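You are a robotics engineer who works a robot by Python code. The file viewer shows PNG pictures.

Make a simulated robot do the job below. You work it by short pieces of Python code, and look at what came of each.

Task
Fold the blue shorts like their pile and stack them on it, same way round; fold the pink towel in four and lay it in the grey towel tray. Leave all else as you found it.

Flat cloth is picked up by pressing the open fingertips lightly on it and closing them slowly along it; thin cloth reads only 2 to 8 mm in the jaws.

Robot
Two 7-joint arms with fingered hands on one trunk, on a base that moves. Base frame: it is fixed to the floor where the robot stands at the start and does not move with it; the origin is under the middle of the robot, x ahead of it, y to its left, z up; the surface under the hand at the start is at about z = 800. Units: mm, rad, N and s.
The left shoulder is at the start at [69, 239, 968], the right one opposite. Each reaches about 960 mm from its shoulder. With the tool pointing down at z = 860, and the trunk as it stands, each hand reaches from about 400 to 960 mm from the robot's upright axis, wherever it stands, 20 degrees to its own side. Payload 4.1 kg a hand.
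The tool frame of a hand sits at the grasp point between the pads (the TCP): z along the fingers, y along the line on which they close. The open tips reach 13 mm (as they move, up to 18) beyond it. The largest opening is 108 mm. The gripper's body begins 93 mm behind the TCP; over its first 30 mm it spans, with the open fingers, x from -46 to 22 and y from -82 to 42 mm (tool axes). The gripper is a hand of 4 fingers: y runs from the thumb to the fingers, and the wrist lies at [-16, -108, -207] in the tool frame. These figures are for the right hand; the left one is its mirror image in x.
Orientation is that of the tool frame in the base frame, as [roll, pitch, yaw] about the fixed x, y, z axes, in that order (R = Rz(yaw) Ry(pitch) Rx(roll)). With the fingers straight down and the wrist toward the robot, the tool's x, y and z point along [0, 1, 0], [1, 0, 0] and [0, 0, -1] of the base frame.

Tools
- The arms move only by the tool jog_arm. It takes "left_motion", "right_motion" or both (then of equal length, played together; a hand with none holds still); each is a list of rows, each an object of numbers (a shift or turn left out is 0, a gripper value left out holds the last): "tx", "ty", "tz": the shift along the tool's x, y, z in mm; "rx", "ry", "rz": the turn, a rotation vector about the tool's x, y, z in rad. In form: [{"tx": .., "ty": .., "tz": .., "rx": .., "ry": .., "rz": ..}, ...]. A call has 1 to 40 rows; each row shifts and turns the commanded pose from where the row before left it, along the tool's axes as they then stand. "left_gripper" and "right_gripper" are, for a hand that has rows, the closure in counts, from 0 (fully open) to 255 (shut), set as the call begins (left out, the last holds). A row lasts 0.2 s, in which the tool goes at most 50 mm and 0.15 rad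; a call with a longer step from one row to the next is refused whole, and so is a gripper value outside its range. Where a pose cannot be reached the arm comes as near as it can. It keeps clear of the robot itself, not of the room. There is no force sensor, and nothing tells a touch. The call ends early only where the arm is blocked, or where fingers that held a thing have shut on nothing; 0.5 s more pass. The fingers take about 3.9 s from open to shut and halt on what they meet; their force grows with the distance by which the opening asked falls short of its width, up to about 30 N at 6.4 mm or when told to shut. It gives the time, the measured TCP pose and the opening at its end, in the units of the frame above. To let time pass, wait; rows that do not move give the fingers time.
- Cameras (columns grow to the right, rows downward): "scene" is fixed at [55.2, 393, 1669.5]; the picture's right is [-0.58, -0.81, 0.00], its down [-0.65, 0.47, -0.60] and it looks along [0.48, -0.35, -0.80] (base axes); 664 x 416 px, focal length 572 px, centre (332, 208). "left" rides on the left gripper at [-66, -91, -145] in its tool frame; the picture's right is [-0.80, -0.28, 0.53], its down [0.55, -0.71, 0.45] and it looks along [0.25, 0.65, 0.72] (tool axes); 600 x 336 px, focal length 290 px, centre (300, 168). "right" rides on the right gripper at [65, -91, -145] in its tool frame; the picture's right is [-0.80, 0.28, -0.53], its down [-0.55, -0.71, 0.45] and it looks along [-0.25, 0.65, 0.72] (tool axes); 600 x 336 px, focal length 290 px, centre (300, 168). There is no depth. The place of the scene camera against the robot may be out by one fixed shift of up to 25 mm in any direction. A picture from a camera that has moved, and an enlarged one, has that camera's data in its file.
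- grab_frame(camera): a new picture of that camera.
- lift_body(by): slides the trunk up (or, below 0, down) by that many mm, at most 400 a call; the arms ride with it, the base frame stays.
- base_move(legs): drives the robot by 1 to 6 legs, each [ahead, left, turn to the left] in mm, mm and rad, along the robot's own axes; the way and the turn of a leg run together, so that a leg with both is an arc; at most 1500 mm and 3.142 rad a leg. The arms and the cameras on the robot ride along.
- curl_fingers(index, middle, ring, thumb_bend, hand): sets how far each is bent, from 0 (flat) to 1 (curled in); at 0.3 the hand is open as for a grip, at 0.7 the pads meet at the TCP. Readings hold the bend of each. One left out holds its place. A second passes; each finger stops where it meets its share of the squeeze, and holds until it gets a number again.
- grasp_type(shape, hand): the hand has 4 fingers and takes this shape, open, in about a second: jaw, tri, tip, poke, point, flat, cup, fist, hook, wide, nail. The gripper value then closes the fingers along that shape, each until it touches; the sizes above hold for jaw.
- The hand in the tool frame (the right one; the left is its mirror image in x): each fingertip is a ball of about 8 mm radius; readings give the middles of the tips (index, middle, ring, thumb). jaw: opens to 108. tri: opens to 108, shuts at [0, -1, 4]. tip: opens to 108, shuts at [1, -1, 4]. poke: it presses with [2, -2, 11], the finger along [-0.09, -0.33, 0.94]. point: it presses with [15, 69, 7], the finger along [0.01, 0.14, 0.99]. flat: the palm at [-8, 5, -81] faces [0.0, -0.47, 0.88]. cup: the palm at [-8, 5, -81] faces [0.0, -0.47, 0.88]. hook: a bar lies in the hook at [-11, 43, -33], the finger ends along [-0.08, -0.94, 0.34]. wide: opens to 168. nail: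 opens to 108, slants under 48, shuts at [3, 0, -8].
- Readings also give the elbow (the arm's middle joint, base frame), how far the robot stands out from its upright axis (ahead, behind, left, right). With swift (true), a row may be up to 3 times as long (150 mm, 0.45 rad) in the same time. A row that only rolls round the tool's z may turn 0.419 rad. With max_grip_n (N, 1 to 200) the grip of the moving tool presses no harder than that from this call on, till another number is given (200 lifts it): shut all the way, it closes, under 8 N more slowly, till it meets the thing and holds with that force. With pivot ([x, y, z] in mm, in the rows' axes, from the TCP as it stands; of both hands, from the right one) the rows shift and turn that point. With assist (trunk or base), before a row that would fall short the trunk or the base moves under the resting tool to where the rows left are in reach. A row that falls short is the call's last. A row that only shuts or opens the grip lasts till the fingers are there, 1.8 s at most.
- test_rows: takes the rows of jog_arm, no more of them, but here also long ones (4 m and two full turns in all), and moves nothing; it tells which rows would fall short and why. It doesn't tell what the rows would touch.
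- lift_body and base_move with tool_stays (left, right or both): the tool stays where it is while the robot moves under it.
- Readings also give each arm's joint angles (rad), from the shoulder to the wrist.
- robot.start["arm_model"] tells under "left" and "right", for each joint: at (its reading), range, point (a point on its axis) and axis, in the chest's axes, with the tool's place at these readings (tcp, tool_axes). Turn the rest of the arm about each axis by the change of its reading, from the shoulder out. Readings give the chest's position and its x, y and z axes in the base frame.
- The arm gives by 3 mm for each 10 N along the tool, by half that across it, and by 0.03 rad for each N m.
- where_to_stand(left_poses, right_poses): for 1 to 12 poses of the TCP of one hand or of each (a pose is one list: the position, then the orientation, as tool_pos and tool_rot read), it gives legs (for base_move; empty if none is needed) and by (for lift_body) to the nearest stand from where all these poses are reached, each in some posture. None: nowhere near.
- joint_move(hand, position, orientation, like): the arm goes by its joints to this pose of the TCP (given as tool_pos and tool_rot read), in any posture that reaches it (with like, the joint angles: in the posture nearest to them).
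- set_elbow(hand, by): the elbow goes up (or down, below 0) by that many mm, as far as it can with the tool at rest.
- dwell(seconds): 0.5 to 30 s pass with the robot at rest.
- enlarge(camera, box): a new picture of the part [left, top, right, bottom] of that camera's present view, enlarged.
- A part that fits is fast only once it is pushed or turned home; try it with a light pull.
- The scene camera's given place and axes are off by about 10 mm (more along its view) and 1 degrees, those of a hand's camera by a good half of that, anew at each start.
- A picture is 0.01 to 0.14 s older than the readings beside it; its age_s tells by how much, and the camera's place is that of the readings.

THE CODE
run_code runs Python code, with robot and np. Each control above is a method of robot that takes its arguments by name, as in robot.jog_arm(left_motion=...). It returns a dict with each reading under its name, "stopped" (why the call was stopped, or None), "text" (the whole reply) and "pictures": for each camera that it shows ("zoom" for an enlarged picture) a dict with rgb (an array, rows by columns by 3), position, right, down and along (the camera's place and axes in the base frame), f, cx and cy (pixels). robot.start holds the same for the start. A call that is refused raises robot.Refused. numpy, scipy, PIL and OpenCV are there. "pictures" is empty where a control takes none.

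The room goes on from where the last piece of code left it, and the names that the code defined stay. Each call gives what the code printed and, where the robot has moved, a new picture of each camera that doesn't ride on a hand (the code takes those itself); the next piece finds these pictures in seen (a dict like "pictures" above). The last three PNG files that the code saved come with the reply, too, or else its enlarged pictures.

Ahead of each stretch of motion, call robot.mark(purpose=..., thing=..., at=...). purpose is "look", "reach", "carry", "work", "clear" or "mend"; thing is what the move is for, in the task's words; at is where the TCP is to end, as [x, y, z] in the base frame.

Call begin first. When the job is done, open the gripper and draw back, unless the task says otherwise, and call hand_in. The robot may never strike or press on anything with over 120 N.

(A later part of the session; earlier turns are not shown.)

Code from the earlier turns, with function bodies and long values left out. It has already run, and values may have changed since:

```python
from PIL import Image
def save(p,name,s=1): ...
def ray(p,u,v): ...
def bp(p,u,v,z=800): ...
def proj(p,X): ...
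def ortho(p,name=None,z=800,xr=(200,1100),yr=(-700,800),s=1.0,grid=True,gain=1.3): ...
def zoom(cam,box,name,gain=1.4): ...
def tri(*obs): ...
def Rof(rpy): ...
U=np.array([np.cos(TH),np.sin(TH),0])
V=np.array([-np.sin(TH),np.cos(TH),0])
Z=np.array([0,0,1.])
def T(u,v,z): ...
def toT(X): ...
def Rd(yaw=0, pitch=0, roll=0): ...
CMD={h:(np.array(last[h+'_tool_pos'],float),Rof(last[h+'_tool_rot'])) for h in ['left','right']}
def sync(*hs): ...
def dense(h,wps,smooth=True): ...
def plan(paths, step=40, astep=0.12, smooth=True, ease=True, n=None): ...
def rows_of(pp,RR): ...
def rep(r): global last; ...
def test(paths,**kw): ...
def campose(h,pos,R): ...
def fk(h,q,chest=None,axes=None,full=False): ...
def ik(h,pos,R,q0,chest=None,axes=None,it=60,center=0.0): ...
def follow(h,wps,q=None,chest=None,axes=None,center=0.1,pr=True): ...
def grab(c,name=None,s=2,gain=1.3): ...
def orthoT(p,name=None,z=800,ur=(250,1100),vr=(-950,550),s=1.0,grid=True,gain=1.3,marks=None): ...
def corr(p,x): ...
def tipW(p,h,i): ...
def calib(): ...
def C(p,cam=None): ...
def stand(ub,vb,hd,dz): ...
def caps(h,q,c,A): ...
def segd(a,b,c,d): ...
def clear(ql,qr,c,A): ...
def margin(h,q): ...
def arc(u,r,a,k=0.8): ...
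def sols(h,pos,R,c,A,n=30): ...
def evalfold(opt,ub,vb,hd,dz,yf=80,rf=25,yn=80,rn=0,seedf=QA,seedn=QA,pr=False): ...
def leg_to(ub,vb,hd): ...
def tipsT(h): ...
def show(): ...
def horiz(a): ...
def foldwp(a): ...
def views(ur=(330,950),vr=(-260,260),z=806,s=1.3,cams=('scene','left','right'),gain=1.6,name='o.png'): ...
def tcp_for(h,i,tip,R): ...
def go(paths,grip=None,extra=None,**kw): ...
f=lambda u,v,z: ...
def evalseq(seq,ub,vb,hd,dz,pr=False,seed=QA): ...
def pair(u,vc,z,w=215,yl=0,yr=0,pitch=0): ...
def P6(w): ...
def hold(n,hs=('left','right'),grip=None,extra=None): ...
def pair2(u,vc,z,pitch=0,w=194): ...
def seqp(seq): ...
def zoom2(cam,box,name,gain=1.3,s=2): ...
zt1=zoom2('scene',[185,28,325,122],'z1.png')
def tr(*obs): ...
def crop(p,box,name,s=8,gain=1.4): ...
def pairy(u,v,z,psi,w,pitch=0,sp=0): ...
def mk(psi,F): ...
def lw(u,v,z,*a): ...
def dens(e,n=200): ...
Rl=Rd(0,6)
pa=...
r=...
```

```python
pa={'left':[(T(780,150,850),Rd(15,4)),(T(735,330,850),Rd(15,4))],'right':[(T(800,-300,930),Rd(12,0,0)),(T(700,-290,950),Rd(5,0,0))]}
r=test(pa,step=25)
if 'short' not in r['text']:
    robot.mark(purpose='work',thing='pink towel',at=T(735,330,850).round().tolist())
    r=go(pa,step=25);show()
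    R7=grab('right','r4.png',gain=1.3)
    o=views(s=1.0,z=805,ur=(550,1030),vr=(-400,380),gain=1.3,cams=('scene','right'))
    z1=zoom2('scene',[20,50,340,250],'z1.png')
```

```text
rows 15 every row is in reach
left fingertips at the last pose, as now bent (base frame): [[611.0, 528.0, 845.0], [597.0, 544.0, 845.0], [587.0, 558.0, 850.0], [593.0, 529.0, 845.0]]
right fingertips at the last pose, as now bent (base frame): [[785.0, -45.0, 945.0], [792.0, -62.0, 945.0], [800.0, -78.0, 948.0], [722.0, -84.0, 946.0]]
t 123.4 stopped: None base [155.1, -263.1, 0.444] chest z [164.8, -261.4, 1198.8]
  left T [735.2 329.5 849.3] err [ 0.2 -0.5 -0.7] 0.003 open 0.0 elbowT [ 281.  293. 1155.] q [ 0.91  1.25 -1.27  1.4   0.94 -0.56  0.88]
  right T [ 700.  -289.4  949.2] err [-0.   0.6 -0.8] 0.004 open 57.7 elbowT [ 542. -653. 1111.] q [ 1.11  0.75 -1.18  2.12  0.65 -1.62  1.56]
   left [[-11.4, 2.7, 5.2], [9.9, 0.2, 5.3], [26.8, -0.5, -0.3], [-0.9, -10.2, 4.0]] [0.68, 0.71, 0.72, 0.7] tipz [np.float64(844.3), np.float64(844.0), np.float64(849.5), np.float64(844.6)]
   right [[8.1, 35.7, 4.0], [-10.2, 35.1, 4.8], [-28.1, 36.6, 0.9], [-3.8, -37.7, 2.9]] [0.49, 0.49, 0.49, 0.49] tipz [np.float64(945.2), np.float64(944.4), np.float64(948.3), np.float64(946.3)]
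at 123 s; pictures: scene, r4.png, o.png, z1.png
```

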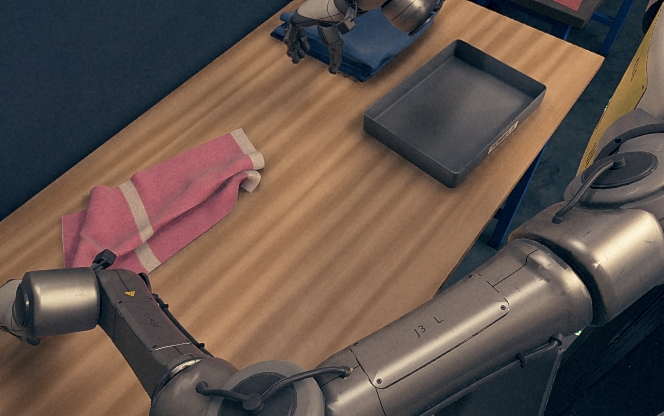

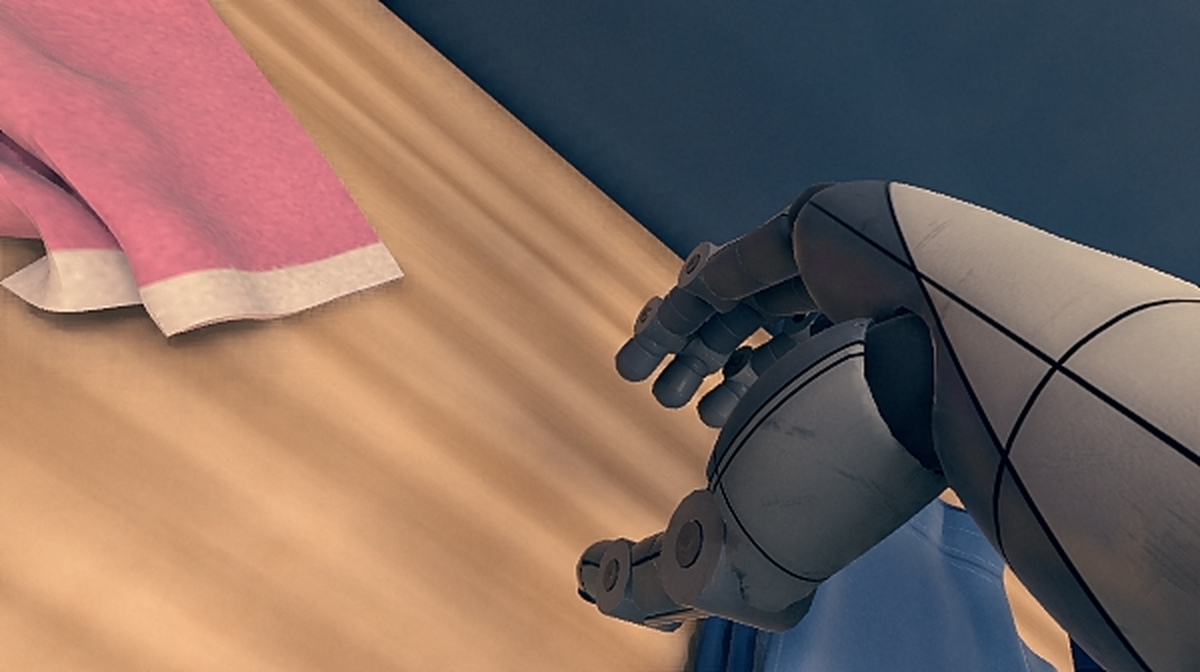

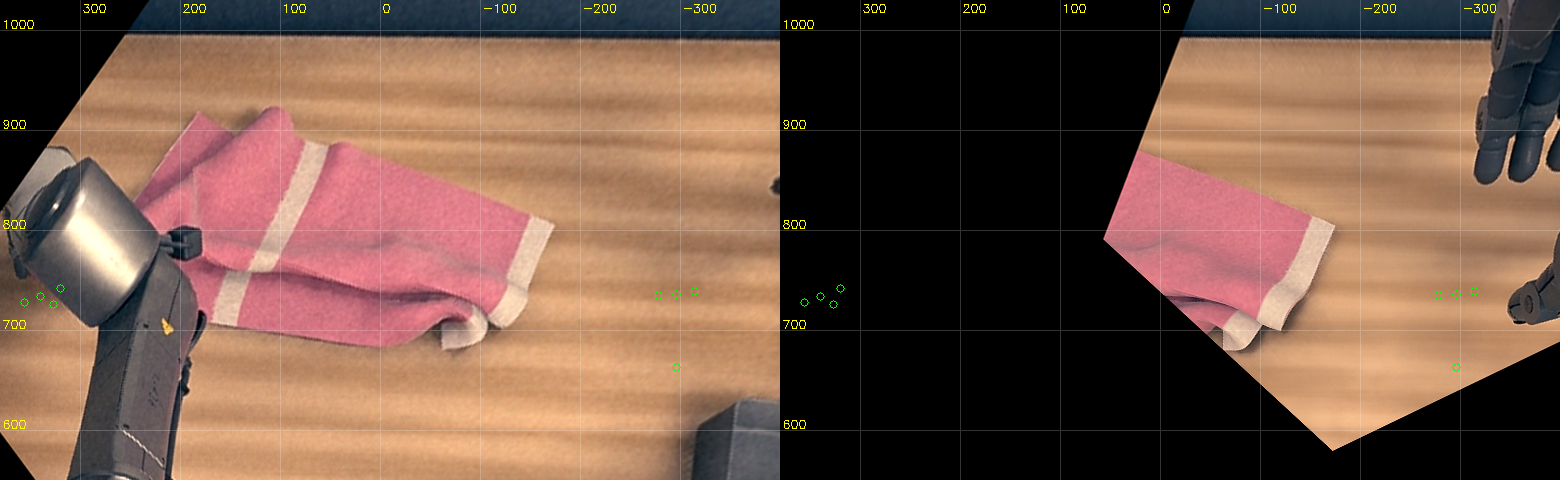

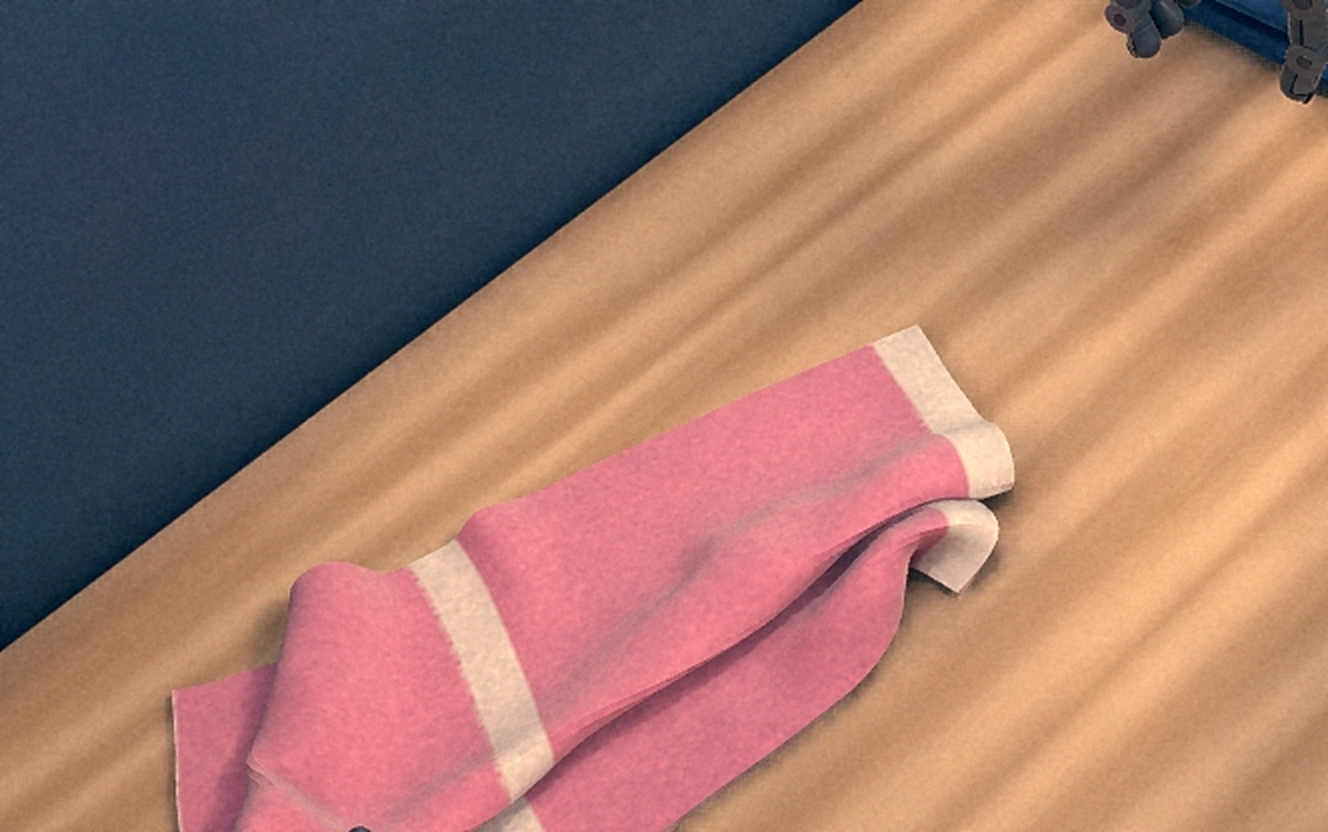

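```python
pa={'right':[(T(660,-110,895),Rd(10,0,0))]}
robot.mark(purpose='reach',thing='pink towel',at=T(690,-70,817).round().tolist())
r=go(pa,step=35)
R8=grab('right','r4.png',gain=1.3);R8['cam']='right'
zs=zoom2('scene',[195,140,305,210],'z1.png')
uv=proj(C(R8),T(700,-70,815));print(uv)
zr=zoom2('right',[int(uv[0]-90),int(uv[1]-55),int(uv[0]+90),int(uv[1]+55)],'z2.png')
```

```text
t 125.3 stopped: None base [155.1, -263.1, 0.444] chest z [164.4, -260.4, 1199.2]
  left T [735.4 329.3 849.4] err [ 0.4 -0.7 -0.6] 0.003 open 0.0 elbowT [ 281.  293. 1155.] q [ 0.91  1.25 -1.27  1.41  0.94 -0.57  0.88]
  right T [ 659.9 -109.7  894.3] err [-0.1  0.3 -0.7] 0.006 open 57.7 elbowT [ 553. -486. 1077.] q [ 1.2   0.31 -1.33  1.79  0.56 -1.62  1.63]
[252.63712951 192.15583808]
at 125 s; pictures: scene, r4.png, z1.png, z2.png
```

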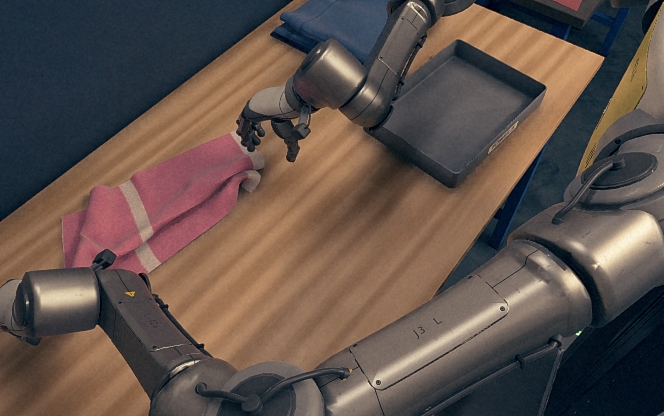

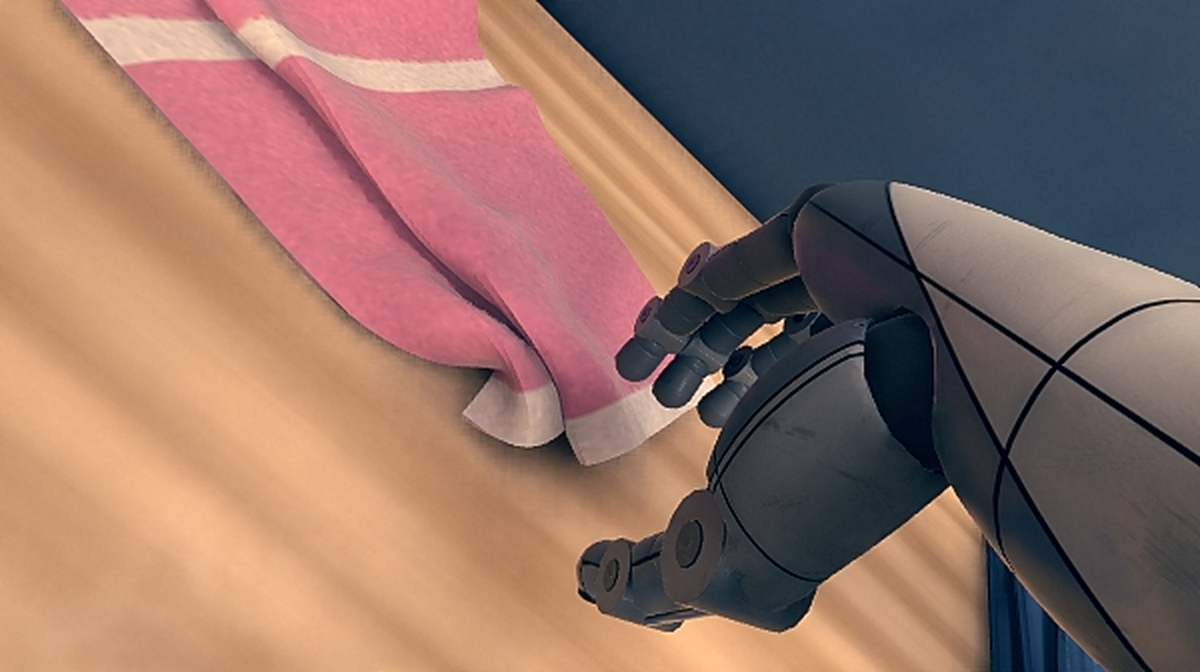

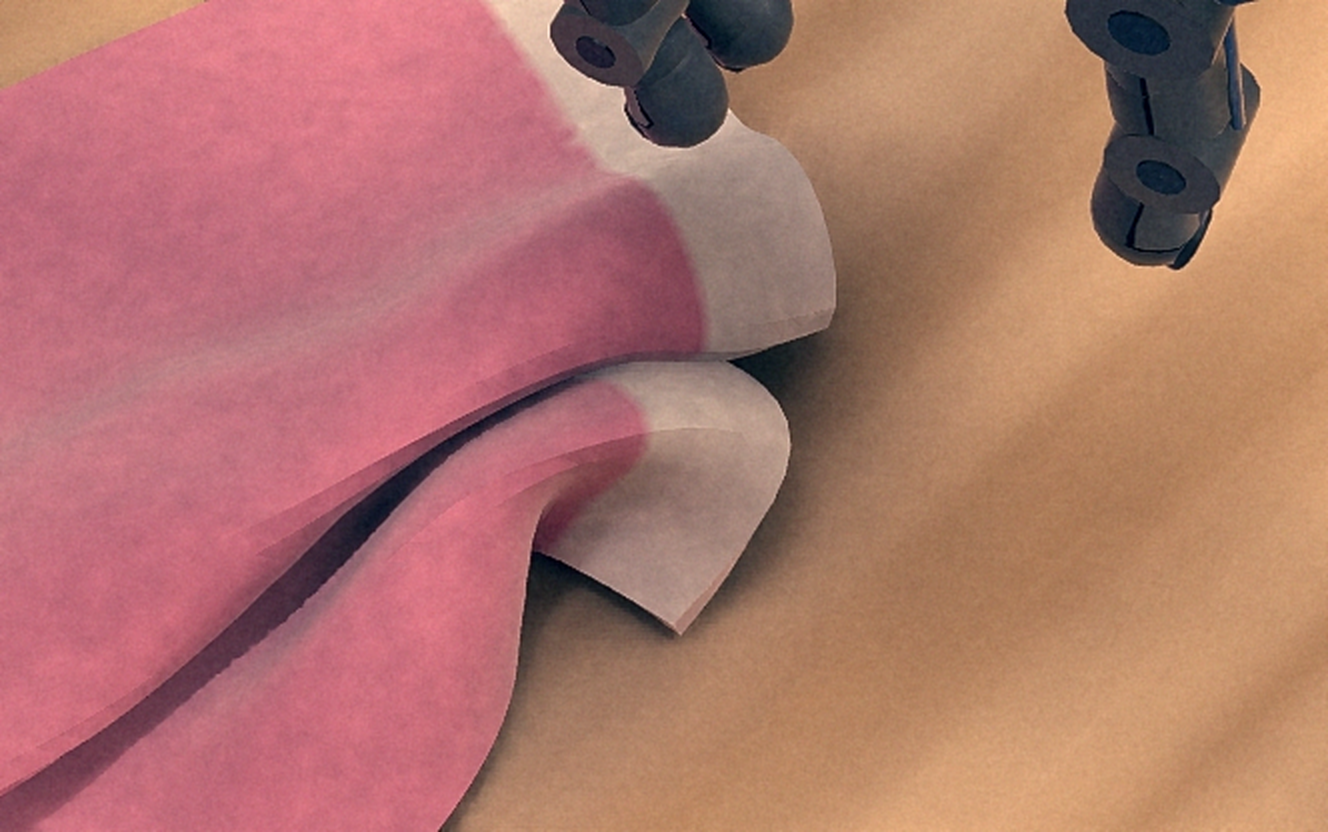

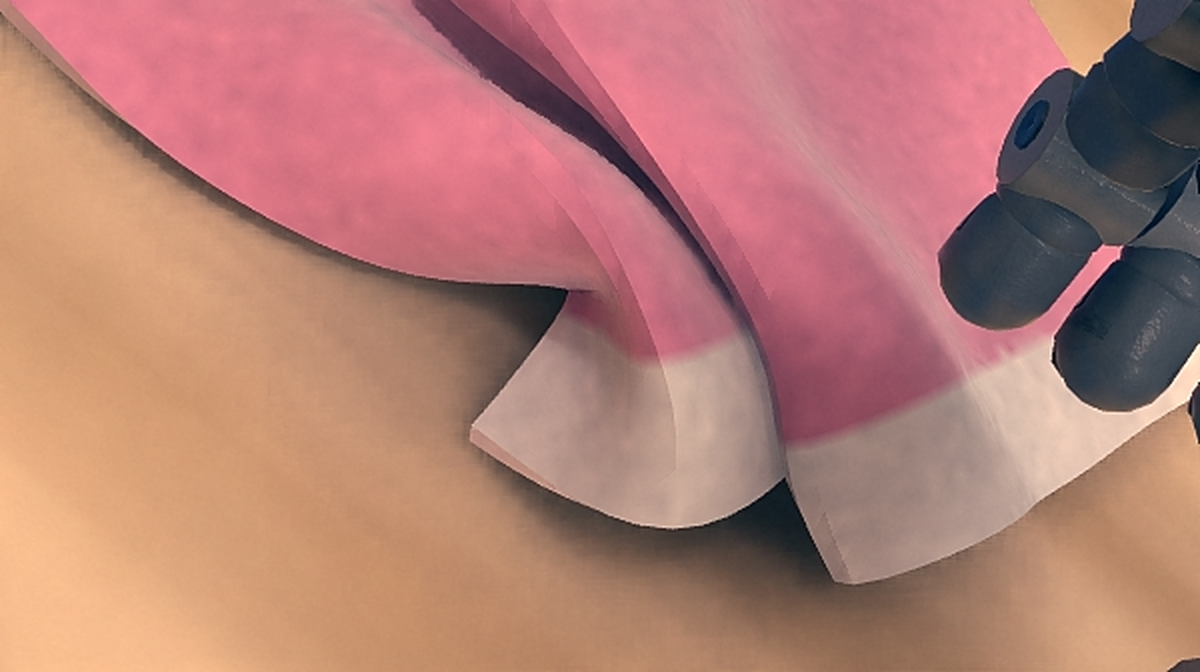

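```python
print('D',tr((zs,680,633),(zr,472,430)))
print('long edge hide',tr((zs,535,550),(zr,568,292)))
print('fold2 tip',tr((zs,830,325),(zr,845,582)))
print('fold2 stripe',tr((zs,706,350),(zr,787,445)))
print('wave stripe',tr((zs,648,432),(zr,660,360)))
def curve(pa,ea,pb,eb,n=20):
    Ea,Eb=dens(np.array(ea)/2,n),dens(np.array(eb)/2,200)
    for a in Ea:
        e=[tri((C(pa),*a),(C(pb),*b))[1][0] for b in Eb];j=int(np.argmin(e));print('   ',toT(tri((C(pa),*a),(C(pb),*Eb[j]))[0]).round(),e[j])
curve(zs,[(680,633),(730,560),(775,490),(790,440),(775,400),(725,362)],zr,[(472,430),(540,485),(610,517),(673,527),(735,510),(785,478)],8)
a=orthoT(C(zr),None,z=815,ur=(650,790),vr=(-160,0),s=4,gain=1.3)
b=orthoT(C(zs),None,z=815,ur=(650,790),vr=(-160,0),s=4,gain=1.3)
Image.fromarray(np.hstack([a,b])).save('o.png')
```

```text
D (array([682.9, -64.5, 799.2]), [0.1, 0.1])
long edge hide (array([710.8, -62.1, 801.6]), [0.1, 0.1])
fold2 tip (array([ 705.7, -127.6,  797.7]), [0.1, 0.1])
fold2 stripe (array([ 709.7, -103.8,  811.2]), [0.2, 0.2])
wave stripe (array([697. , -77.8, 825.4]), [0.5, 0.5])
    [712. -90. 750.] 0.0
    [708. -94. 759.] 0.0
    [700. -94. 775.] 0.0
    [693. -95. 790.] 0.0
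    [688. -96. 804.] 0.0
    [689. -99. 812.] 0.0
    [ 698. -104.  810.] 0.1
    [ 711. -109.  802.] 0.4
at 125 s; pictures: o.png
```

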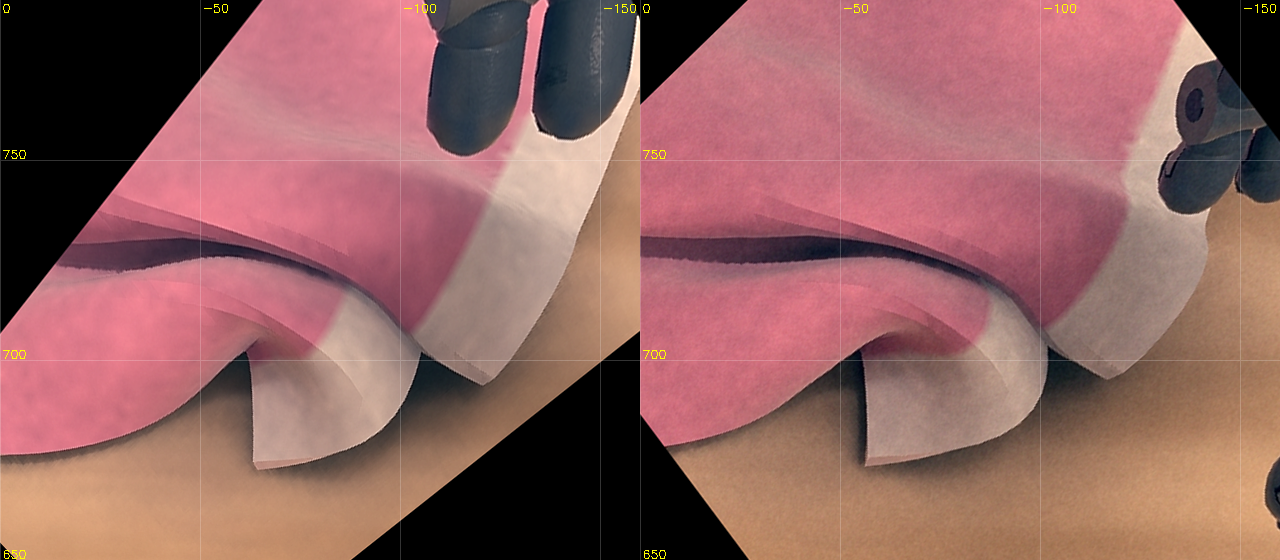

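```python
R7['cam']='right'
print('D',tr((zs,680,633),(zr,472,430),(R7,1,284)),'fold2',tr((zs,830,325),(zr,845,582),(R7,167,335)))
print(toT(bp(C(zr),472/2,430/2,803)).round(),toT(bp(C(zs),680/2,633/2,803)).round())
Rr=Rd(0,27)
f=lambda u,v,z: tcp_for('right',3,T(u,v,z),Rr)
pa={'right':[(f(680,-73,850),Rr),(f(687,-71,822),Rr),(f(687,-71,810.5),Rr)]}
r=test({'right':pa['right']+[(f(600,-92,810.5),Rr)]},step=15)
if 'short' not in r['text']:
    r=go(pa,step=15);show()
    R9=grab('right','r4.png',gain=1.3);zs2=zoom2('scene',[195,140,305,210],'z1.png')
```

```text
D (array([680.5, -63.4, 803. ]), [0.7, 1.0, 0.5]) fold2 (array([ 698.3, -122.1,  809.5]), [1.4, 1.7, 0.5])
[681. -64. 803.] [681. -63. 803.]
rows 15 every row is in reach
right fingertips at the last pose, as now bent (base frame): [[660.0, 124.0, 842.0], [665.0, 107.0, 842.0], [670.0, 89.0, 845.0], [601.0, 93.0, 810.0]]
t 127.6 stopped: None base [155.1, -263.1, 0.444] chest z [163.6, -260.8, 1198.1]
  left T [734.4 329.2 850.2] err [-0.6 -0.8  0.2] 0.003 open 0.0 elbowT [ 281.  293. 1155.] q [ 0.91  1.25 -1.27  1.41  0.94 -0.57  0.88]
  right T [718.6 -66.6 831.1] err [-0.6  0.6  0.9] 0.003 open 56.7 elbowT [ 522. -416. 1038.] q [ 1.16  0.1  -1.62  1.38  0.07 -1.57  1.95]
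   left [[-11.4, 2.7, 5.2], [9.9, 0.2, 5.3], [26.8, -0.5, -0.3], [-0.9, -10.2, 4.0]] [0.68, 0.71, 0.72, 0.7] tipz [np.float64(845.2), np.float64(844.9), np.float64(850.4), np.float64(845.5)]
   right [[8.1, 35.7, 4.0], [-10.2, 35.1, 4.8], [-28.1, 36.6, 0.9], [-3.1, -34.7, 3.0]] [0.49, 0.49, 0.49, 0.49] tipz [np.float64(843.7), np.float64(842.7), np.float64(846.9), np.float64(812.7)]
at 128 s; pictures: scene, r4.png, z1.png
```

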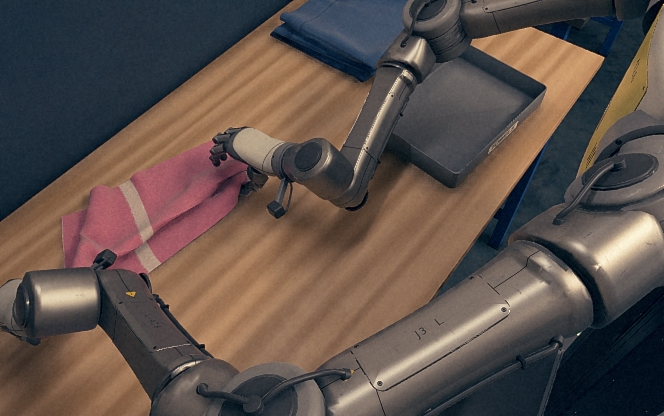

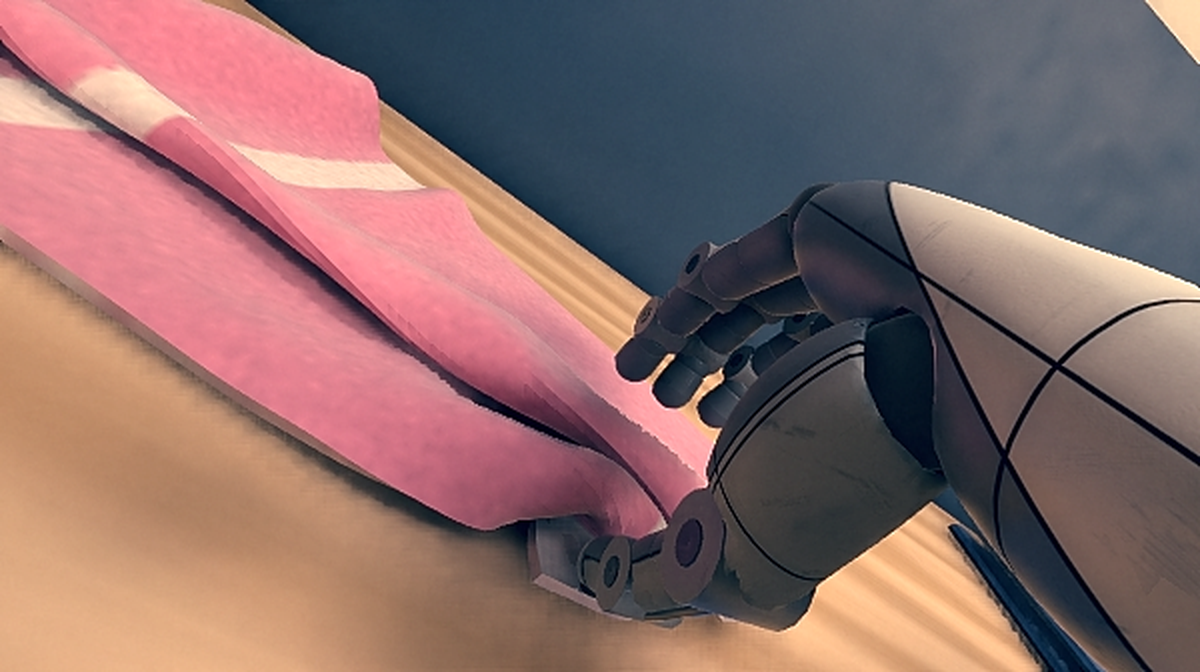

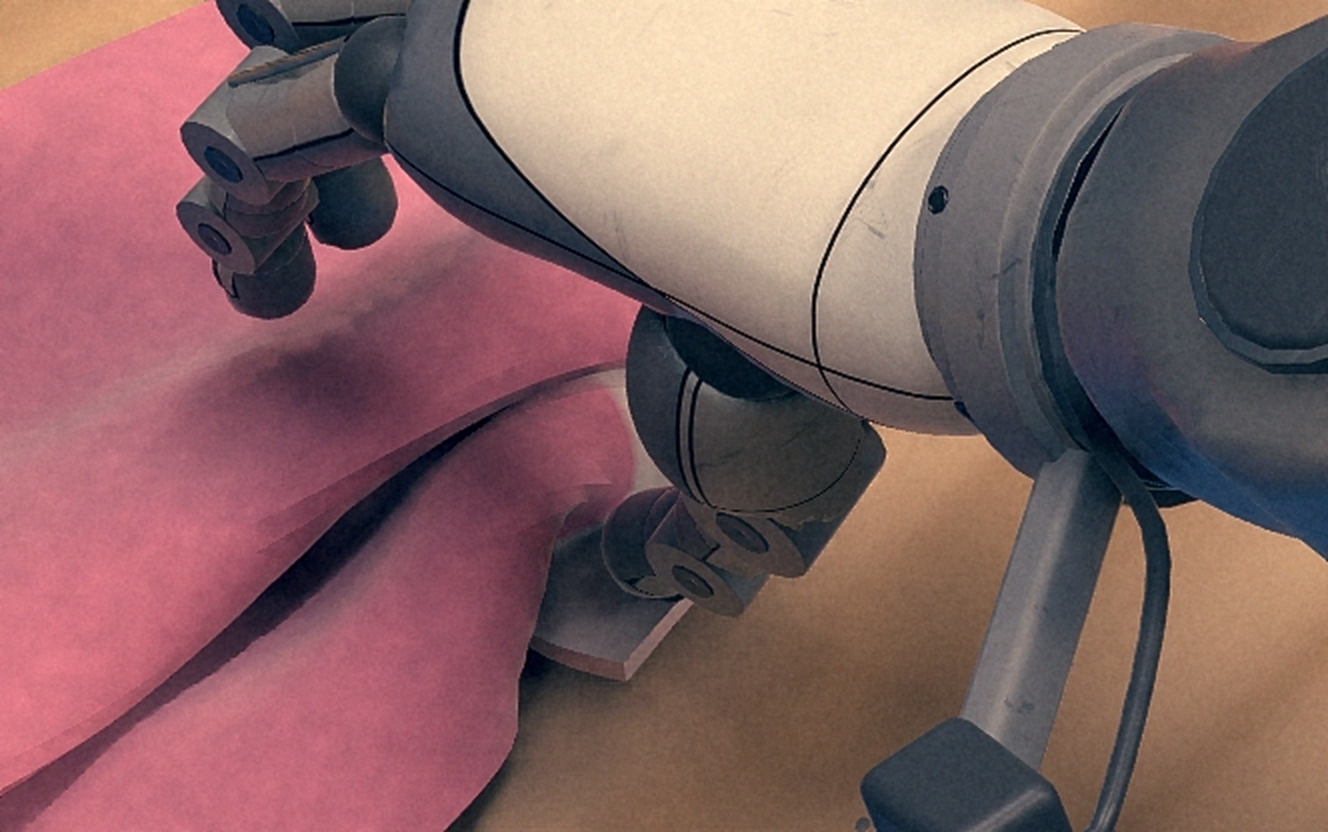

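```python
pa={'right':[(CMD['right'][0]-U*98-V*24,Rr)]}
r=test(pa,step=14)
if 'short' not in r['text']:
    robot.mark(purpose='work',thing='pink towel',at=pa['right'][0][0].round().tolist())
    r=go(pa,step=14);show()
    R9=grab('right','r4.png',gain=1.3);zs2=zoom2('scene',[200,130,360,230],'z1.png')
    o=views(s=2.5,z=805,ur=(540,830),vr=(-220,60),gain=1.3,cams=('scene','right'))
```

```text
rows 9 every row is in reach
right fingertips at the last pose, as now bent (base frame): [[650.0, 118.0, 842.0], [655.0, 100.0, 842.0], [660.0, 83.0, 846.0], [592.0, 88.0, 811.0]]
t 129.9 stopped: None base [155.1, -263.1, 0.444] chest z [163.9, -260.5, 1198.0]
  left T [734.7 329.2 849.7] err [-0.3 -0.8 -0.3] 0.003 open 0.0 elbowT [ 281.  293. 1155.] q [ 0.91  1.25 -1.27  1.41  0.94 -0.57  0.88]
  right T [621.9 -89.9 831.5] err [0.6 1.3 1.3] 0.002 open 57.7 elbowT [ 511. -434. 1010.] q [ 1.08  0.12 -1.66  1.66 -0.   -1.84  1.99]
   left [[-11.4, 2.7, 5.2], [9.9, 0.2, 5.3], [26.8, -0.5, -0.3], [-0.9, -10.2, 4.0]] [0.68, 0.71, 0.72, 0.7] tipz [np.float64(844.7), np.float64(844.4), np.float64(849.9), np.float64(845.0)]
   right [[8.1, 35.7, 4.0], [-10.2, 35.1, 4.8], [-28.1, 36.6, 0.9], [-4.0, -37.1, 2.1]] [0.49, 0.49, 0.49, 0.48] tipz [np.float64(844.2), np.float64(843.2), np.float64(847.3), np.float64(812.8)]
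at 130 s; pictures: scene, r4.png, z1.png, o.png
```

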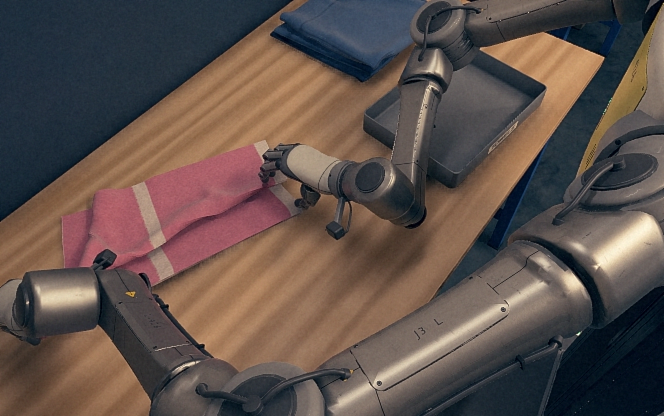

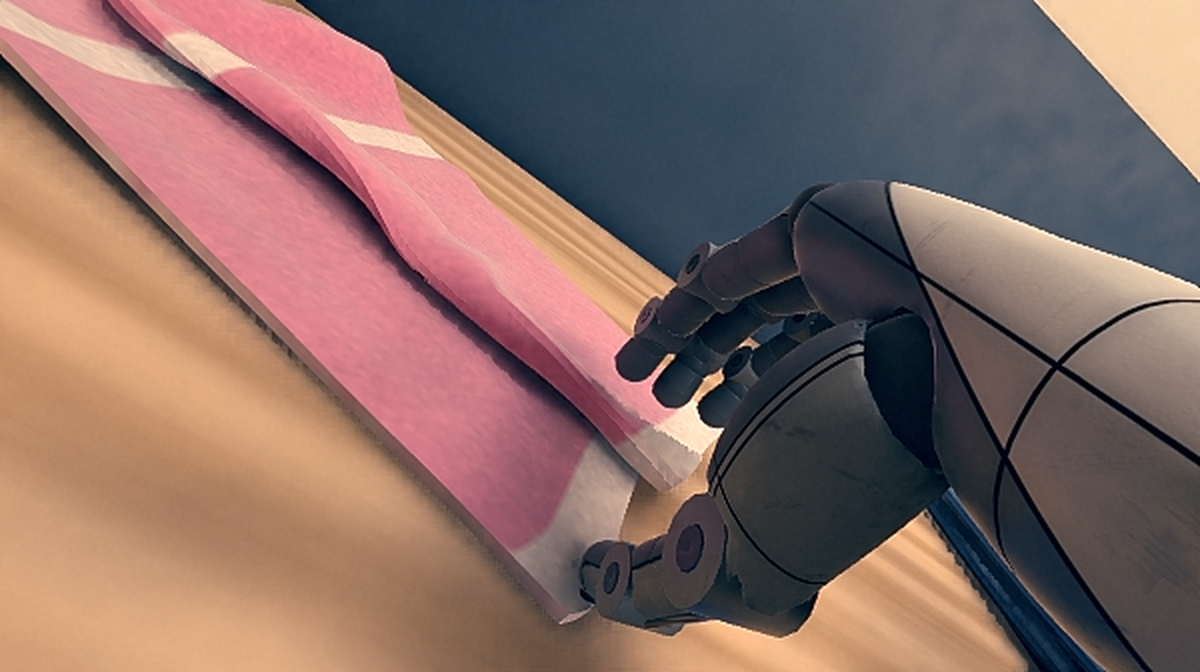

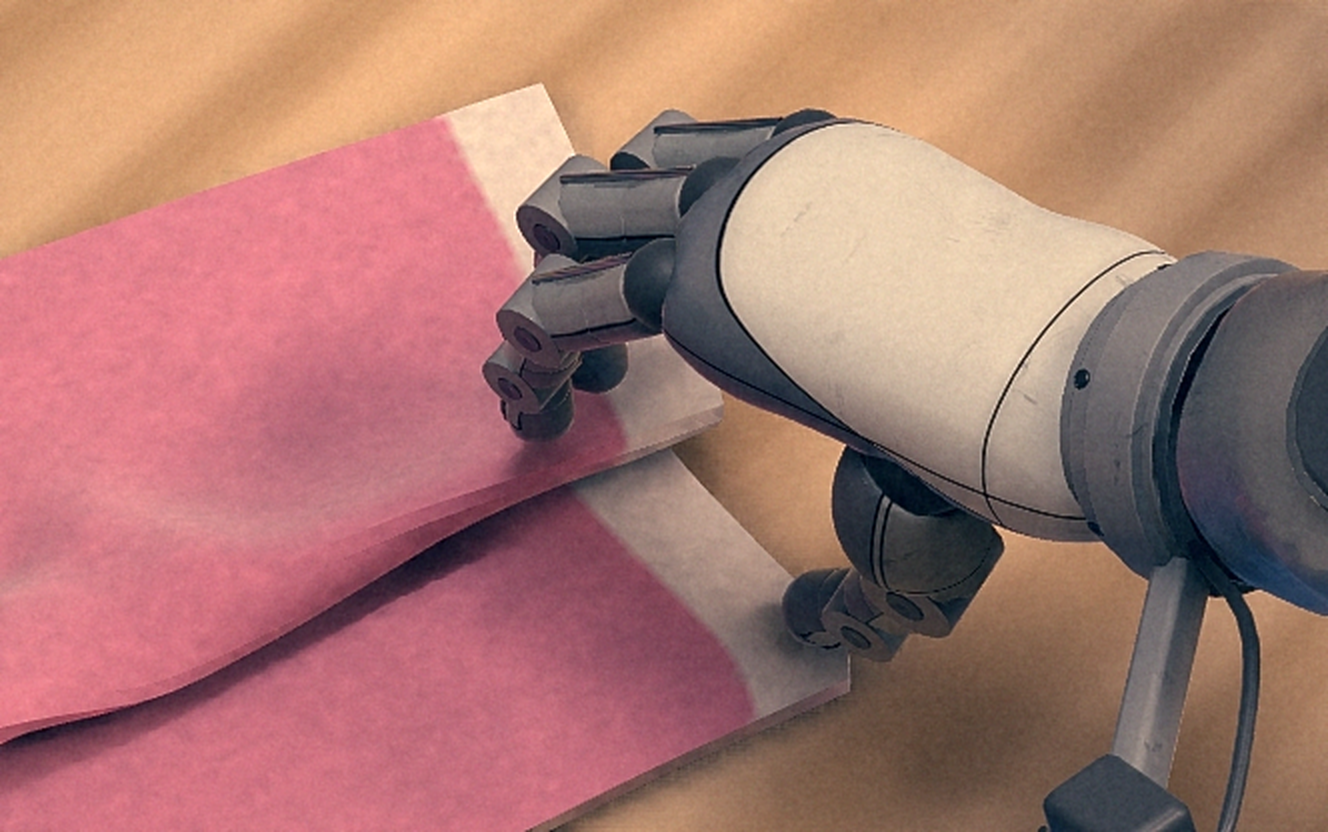

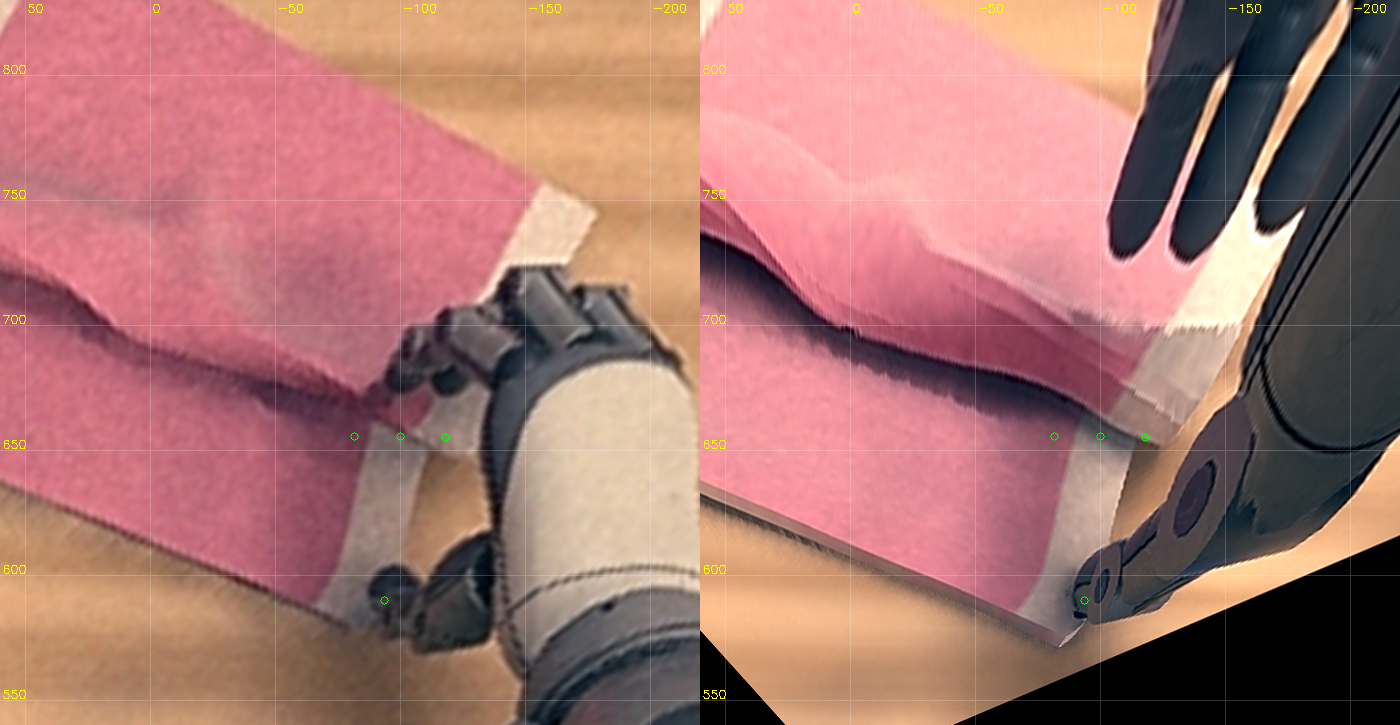

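```python
Rr=Rd(-15,1)
pa={'right':[(CMD['right'][0]+Z*14+V*4,Rd(-4,21)),(T(616,-73,832),Rd(-13,5)),(T(618,-73,820),Rr),(T(618,-73,813.8),Rr)]}
r=test(pa,step=12,astep=0.09)
if 'short' not in r['text']:
    robot.mark(purpose='reach',thing='pink towel',at=T(618,-73,814).round().tolist())
    r=go(pa,step=12,astep=0.09,grip={'right':141});show()
    R9=grab('right','r3.png',gain=1.3)
    r=hold(1,('right',),grip={'right':255},extra={'max_grip_n':20});show()
    R9=grab('right','r4.png',gain=1.3);zs2=zoom2('scene',[200,130,360,230],'z1.png')
```

```text
rows 8 every row is in reach
right fingertips at the last pose, as now bent (base frame): [[647.0, 126.0, 810.0], [648.0, 108.0, 810.0], [649.0, 90.0, 813.0], [574.0, 111.0, 811.0]]
t 132.0 stopped: None base [155.1, -263.1, 0.444] chest z [163.2, -260.6, 1198.9]
  left T [734.3 329.5 850.1] err [-0.7 -0.5  0.1] 0.003 open 0.0 elbowT [ 281.  293. 1155.] q [ 0.91  1.25 -1.27  1.41  0.94 -0.57  0.88]
  right T [617.5 -72.1 815.8] err [-0.5  0.9  2. ] 0.007 open 49.6 elbowT [ 489. -401.  996.] q [ 1.02  0.01 -1.33  1.5   0.35 -1.87  1.93]
   left [[-11.4, 2.7, 5.2], [9.9, 0.2, 5.3], [26.8, -0.5, -0.3], [-0.4, -10.0, 3.7]] [0.68, 0.71, 0.72, 0.7] tipz [np.float64(845.1), np.float64(844.8), np.float64(850.3), np.float64(845.7)]
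   right [[8.7, 32.3, 3.7], [-9.8, 32.9, 4.1], [-28.1, 32.3, 1.4], [-2.4, -33.1, 3.2]] [0.52, 0.52, 0.52, 0.51] tipz [np.float64(812.9), np.float64(812.5), np.float64(815.2), np.float64(811.8)]
t 135.5 stopped: None base [155.1, -263.1, 0.444] chest z [163.4, -260.9, 1198.8]
  left T [734.6 329.2 850.1] err [-0.4 -0.8  0.1] 0.003 open 0.0 elbowT [ 281.  293. 1155.] q [ 0.91  1.25 -1.27  1.41  0.94 -0.57  0.88]
  right T [617.9 -72.4 816.7] err [-0.1  0.6  2.9] 0.004 open 0.0 elbowT [ 490. -401.  996.] q [ 1.02  0.01 -1.33  1.51  0.35 -1.87  1.93]
   left [[-11.4, 2.7, 5.2], [9.9, 0.2, 5.3], [26.8, -0.5, -0.3], [-0.4, -10.0, 3.7]] [0.68, 0.71, 0.72, 0.7] tipz [np.float64(845.1), np.float64(844.8), np.float64(850.3), np.float64(845.7)]
   right [[4.6, 3.8, 5.3], [-9.3, 7.4, 4.5], [-28.0, 0.5, 0.9], [0.0, -11.2, 4.0]] [0.69, 0.7, 0.72, 0.7] tipz [np.float64(811.5), np.float64(812.3), np.float64(815.8), np.float64(812.5)]
at 136 s; pictures: scene, r3.png, r4.png, z1.png
```

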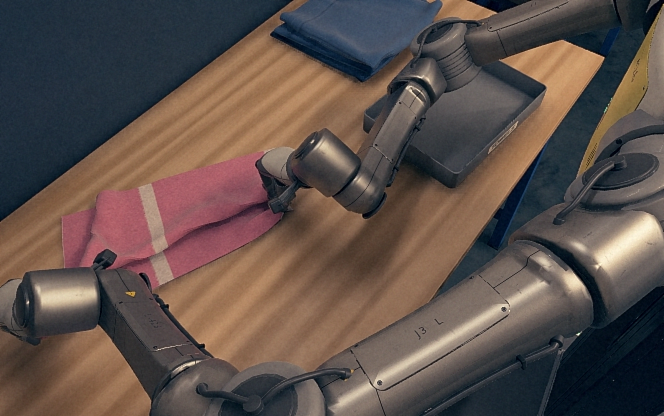

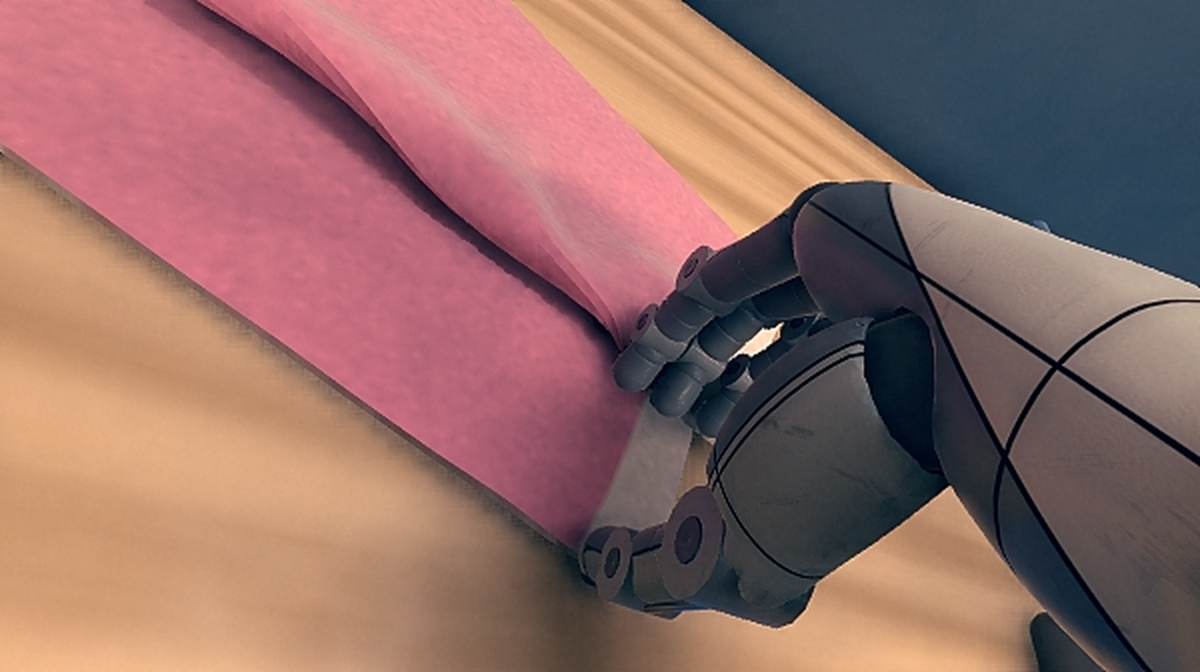

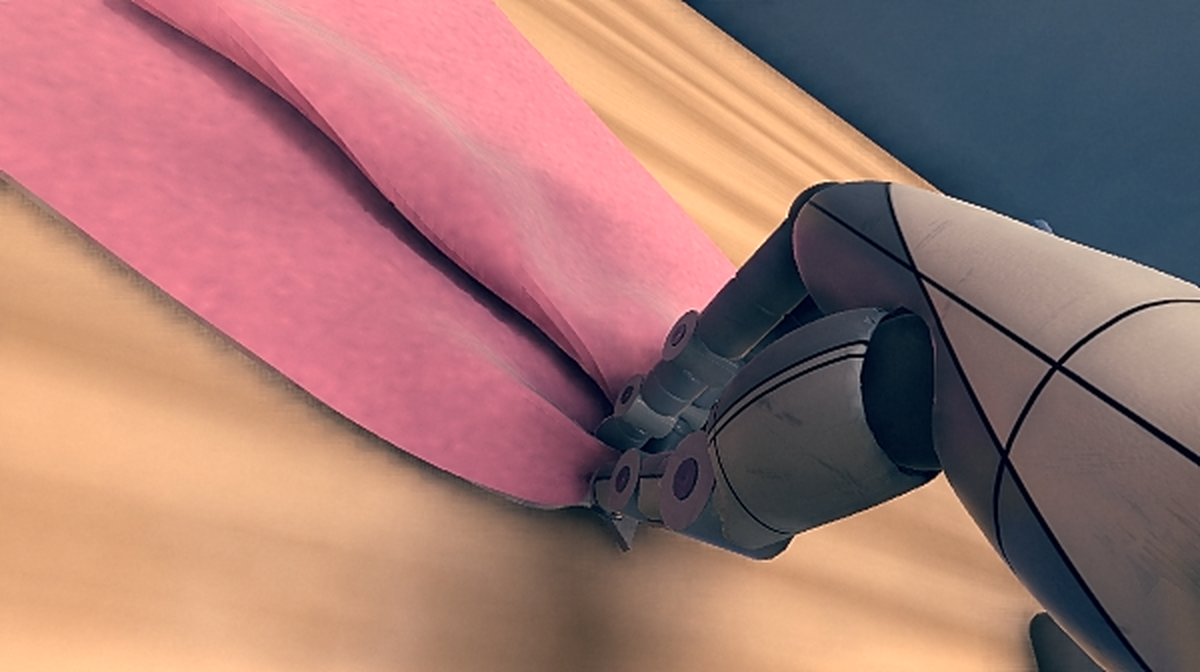

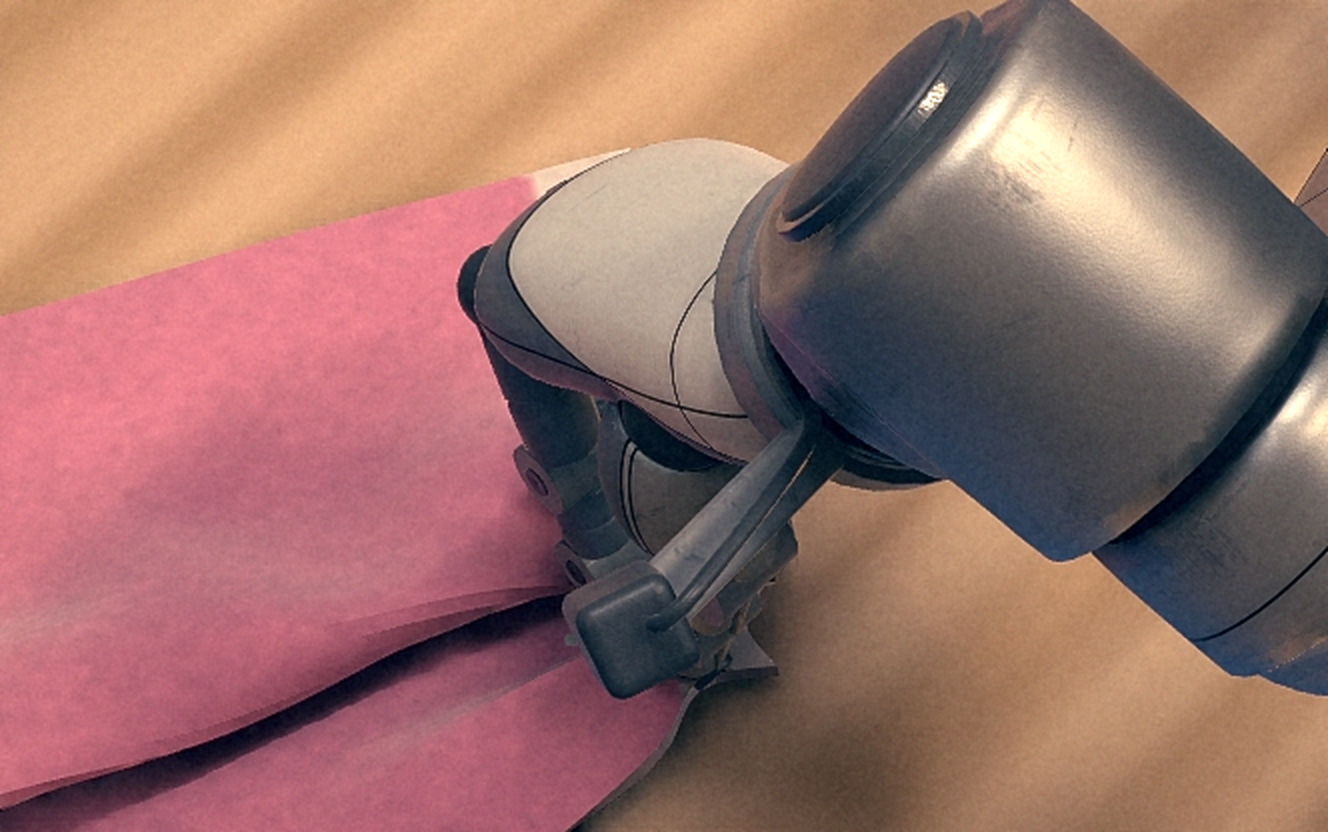

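```python
def pr3(u,vc,z,pitch=0,w=418,yl=8,yr=0,du=0): return {'left':(T(u+du,vc+np.sqrt(w*w-4*du*du)/2,z),Rd(yl,pitch)),'right':(T(u-du,vc-np.sqrt(w*w-4*du*du)/2,z),Rd(yr,pitch))}
seq=[pr3(672,100,890,3,417,12,-10,48),pr3(650,30,1010,3,417,10,-3,20),pr3(630,-20,1095,3,417,8,0,0)]
r=test(seqp(seq+[pr3(660,-20,1020),pr3(860,-20,930),pr3(760,-20,900,10),pr3(640,-20,825,25)]),step=25)
if 'short' not in r['text']:
    robot.mark(purpose='work',thing='pink towel',at=T(630,-229,1095).round().tolist())
    r=go(seqp(seq),step=25);show()
    R9=grab('right','r4.png',gain=1.3);L9=grab('left','l4.png',gain=1.3)
```

```text
rows 37 every row is in reach
left fingertips at the last pose, as now bent (base frame): [[563.0, 364.0, 822.0], [551.0, 382.0, 820.0], [542.0, 397.0, 825.0], [547.0, 368.0, 817.0]]
right fingertips at the last pose, as now bent (base frame): [[683.0, -19.0, 822.0], [689.0, -32.0, 824.0], [688.0, -52.0, 824.0], [670.0, -29.0, 816.0]]
t 139.0 stopped: None base [155.1, -263.1, 0.444] chest z [164.1, -261.6, 1197.5]
  left T [ 629.5  188.  1094.3] err [-0.5 -0.5 -0.7] 0.004 open 0.0 elbowT [ 187.  316. 1291.] q [ 1.18  1.65 -1.11  2.15  1.18 -1.01  0.98]
  right T [ 629.2 -227.6 1094.1] err [-0.8  0.9 -0.9] 0.005 open 0.0 elbowT [ 570. -582. 1283.] q [ 1.62  0.72 -1.3   2.27  1.07 -1.78  1.97]
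   left [[-11.4, 2.7, 5.2], [9.9, 0.2, 5.3], [26.8, -0.5, -0.3], [-1.0, -11.0, 3.4]] [0.68, 0.71, 0.72, 0.7] tipz [np.float64(1089.3), np.float64(1089.0), np.float64(1094.5), np.float64(1090.3)]
   right [[6.7, 3.8, 4.9], [-8.9, 6.7, 5.2], [-28.0, 0.5, 0.9], [0.1, -11.2, 3.8]] [0.68, 0.7, 0.72, 0.7] tipz [np.float64(1089.4), np.float64(1089.3), np.float64(1093.2), np.float64(1089.7)]
at 140 s; pictures: scene, r4.png, l4.png
```

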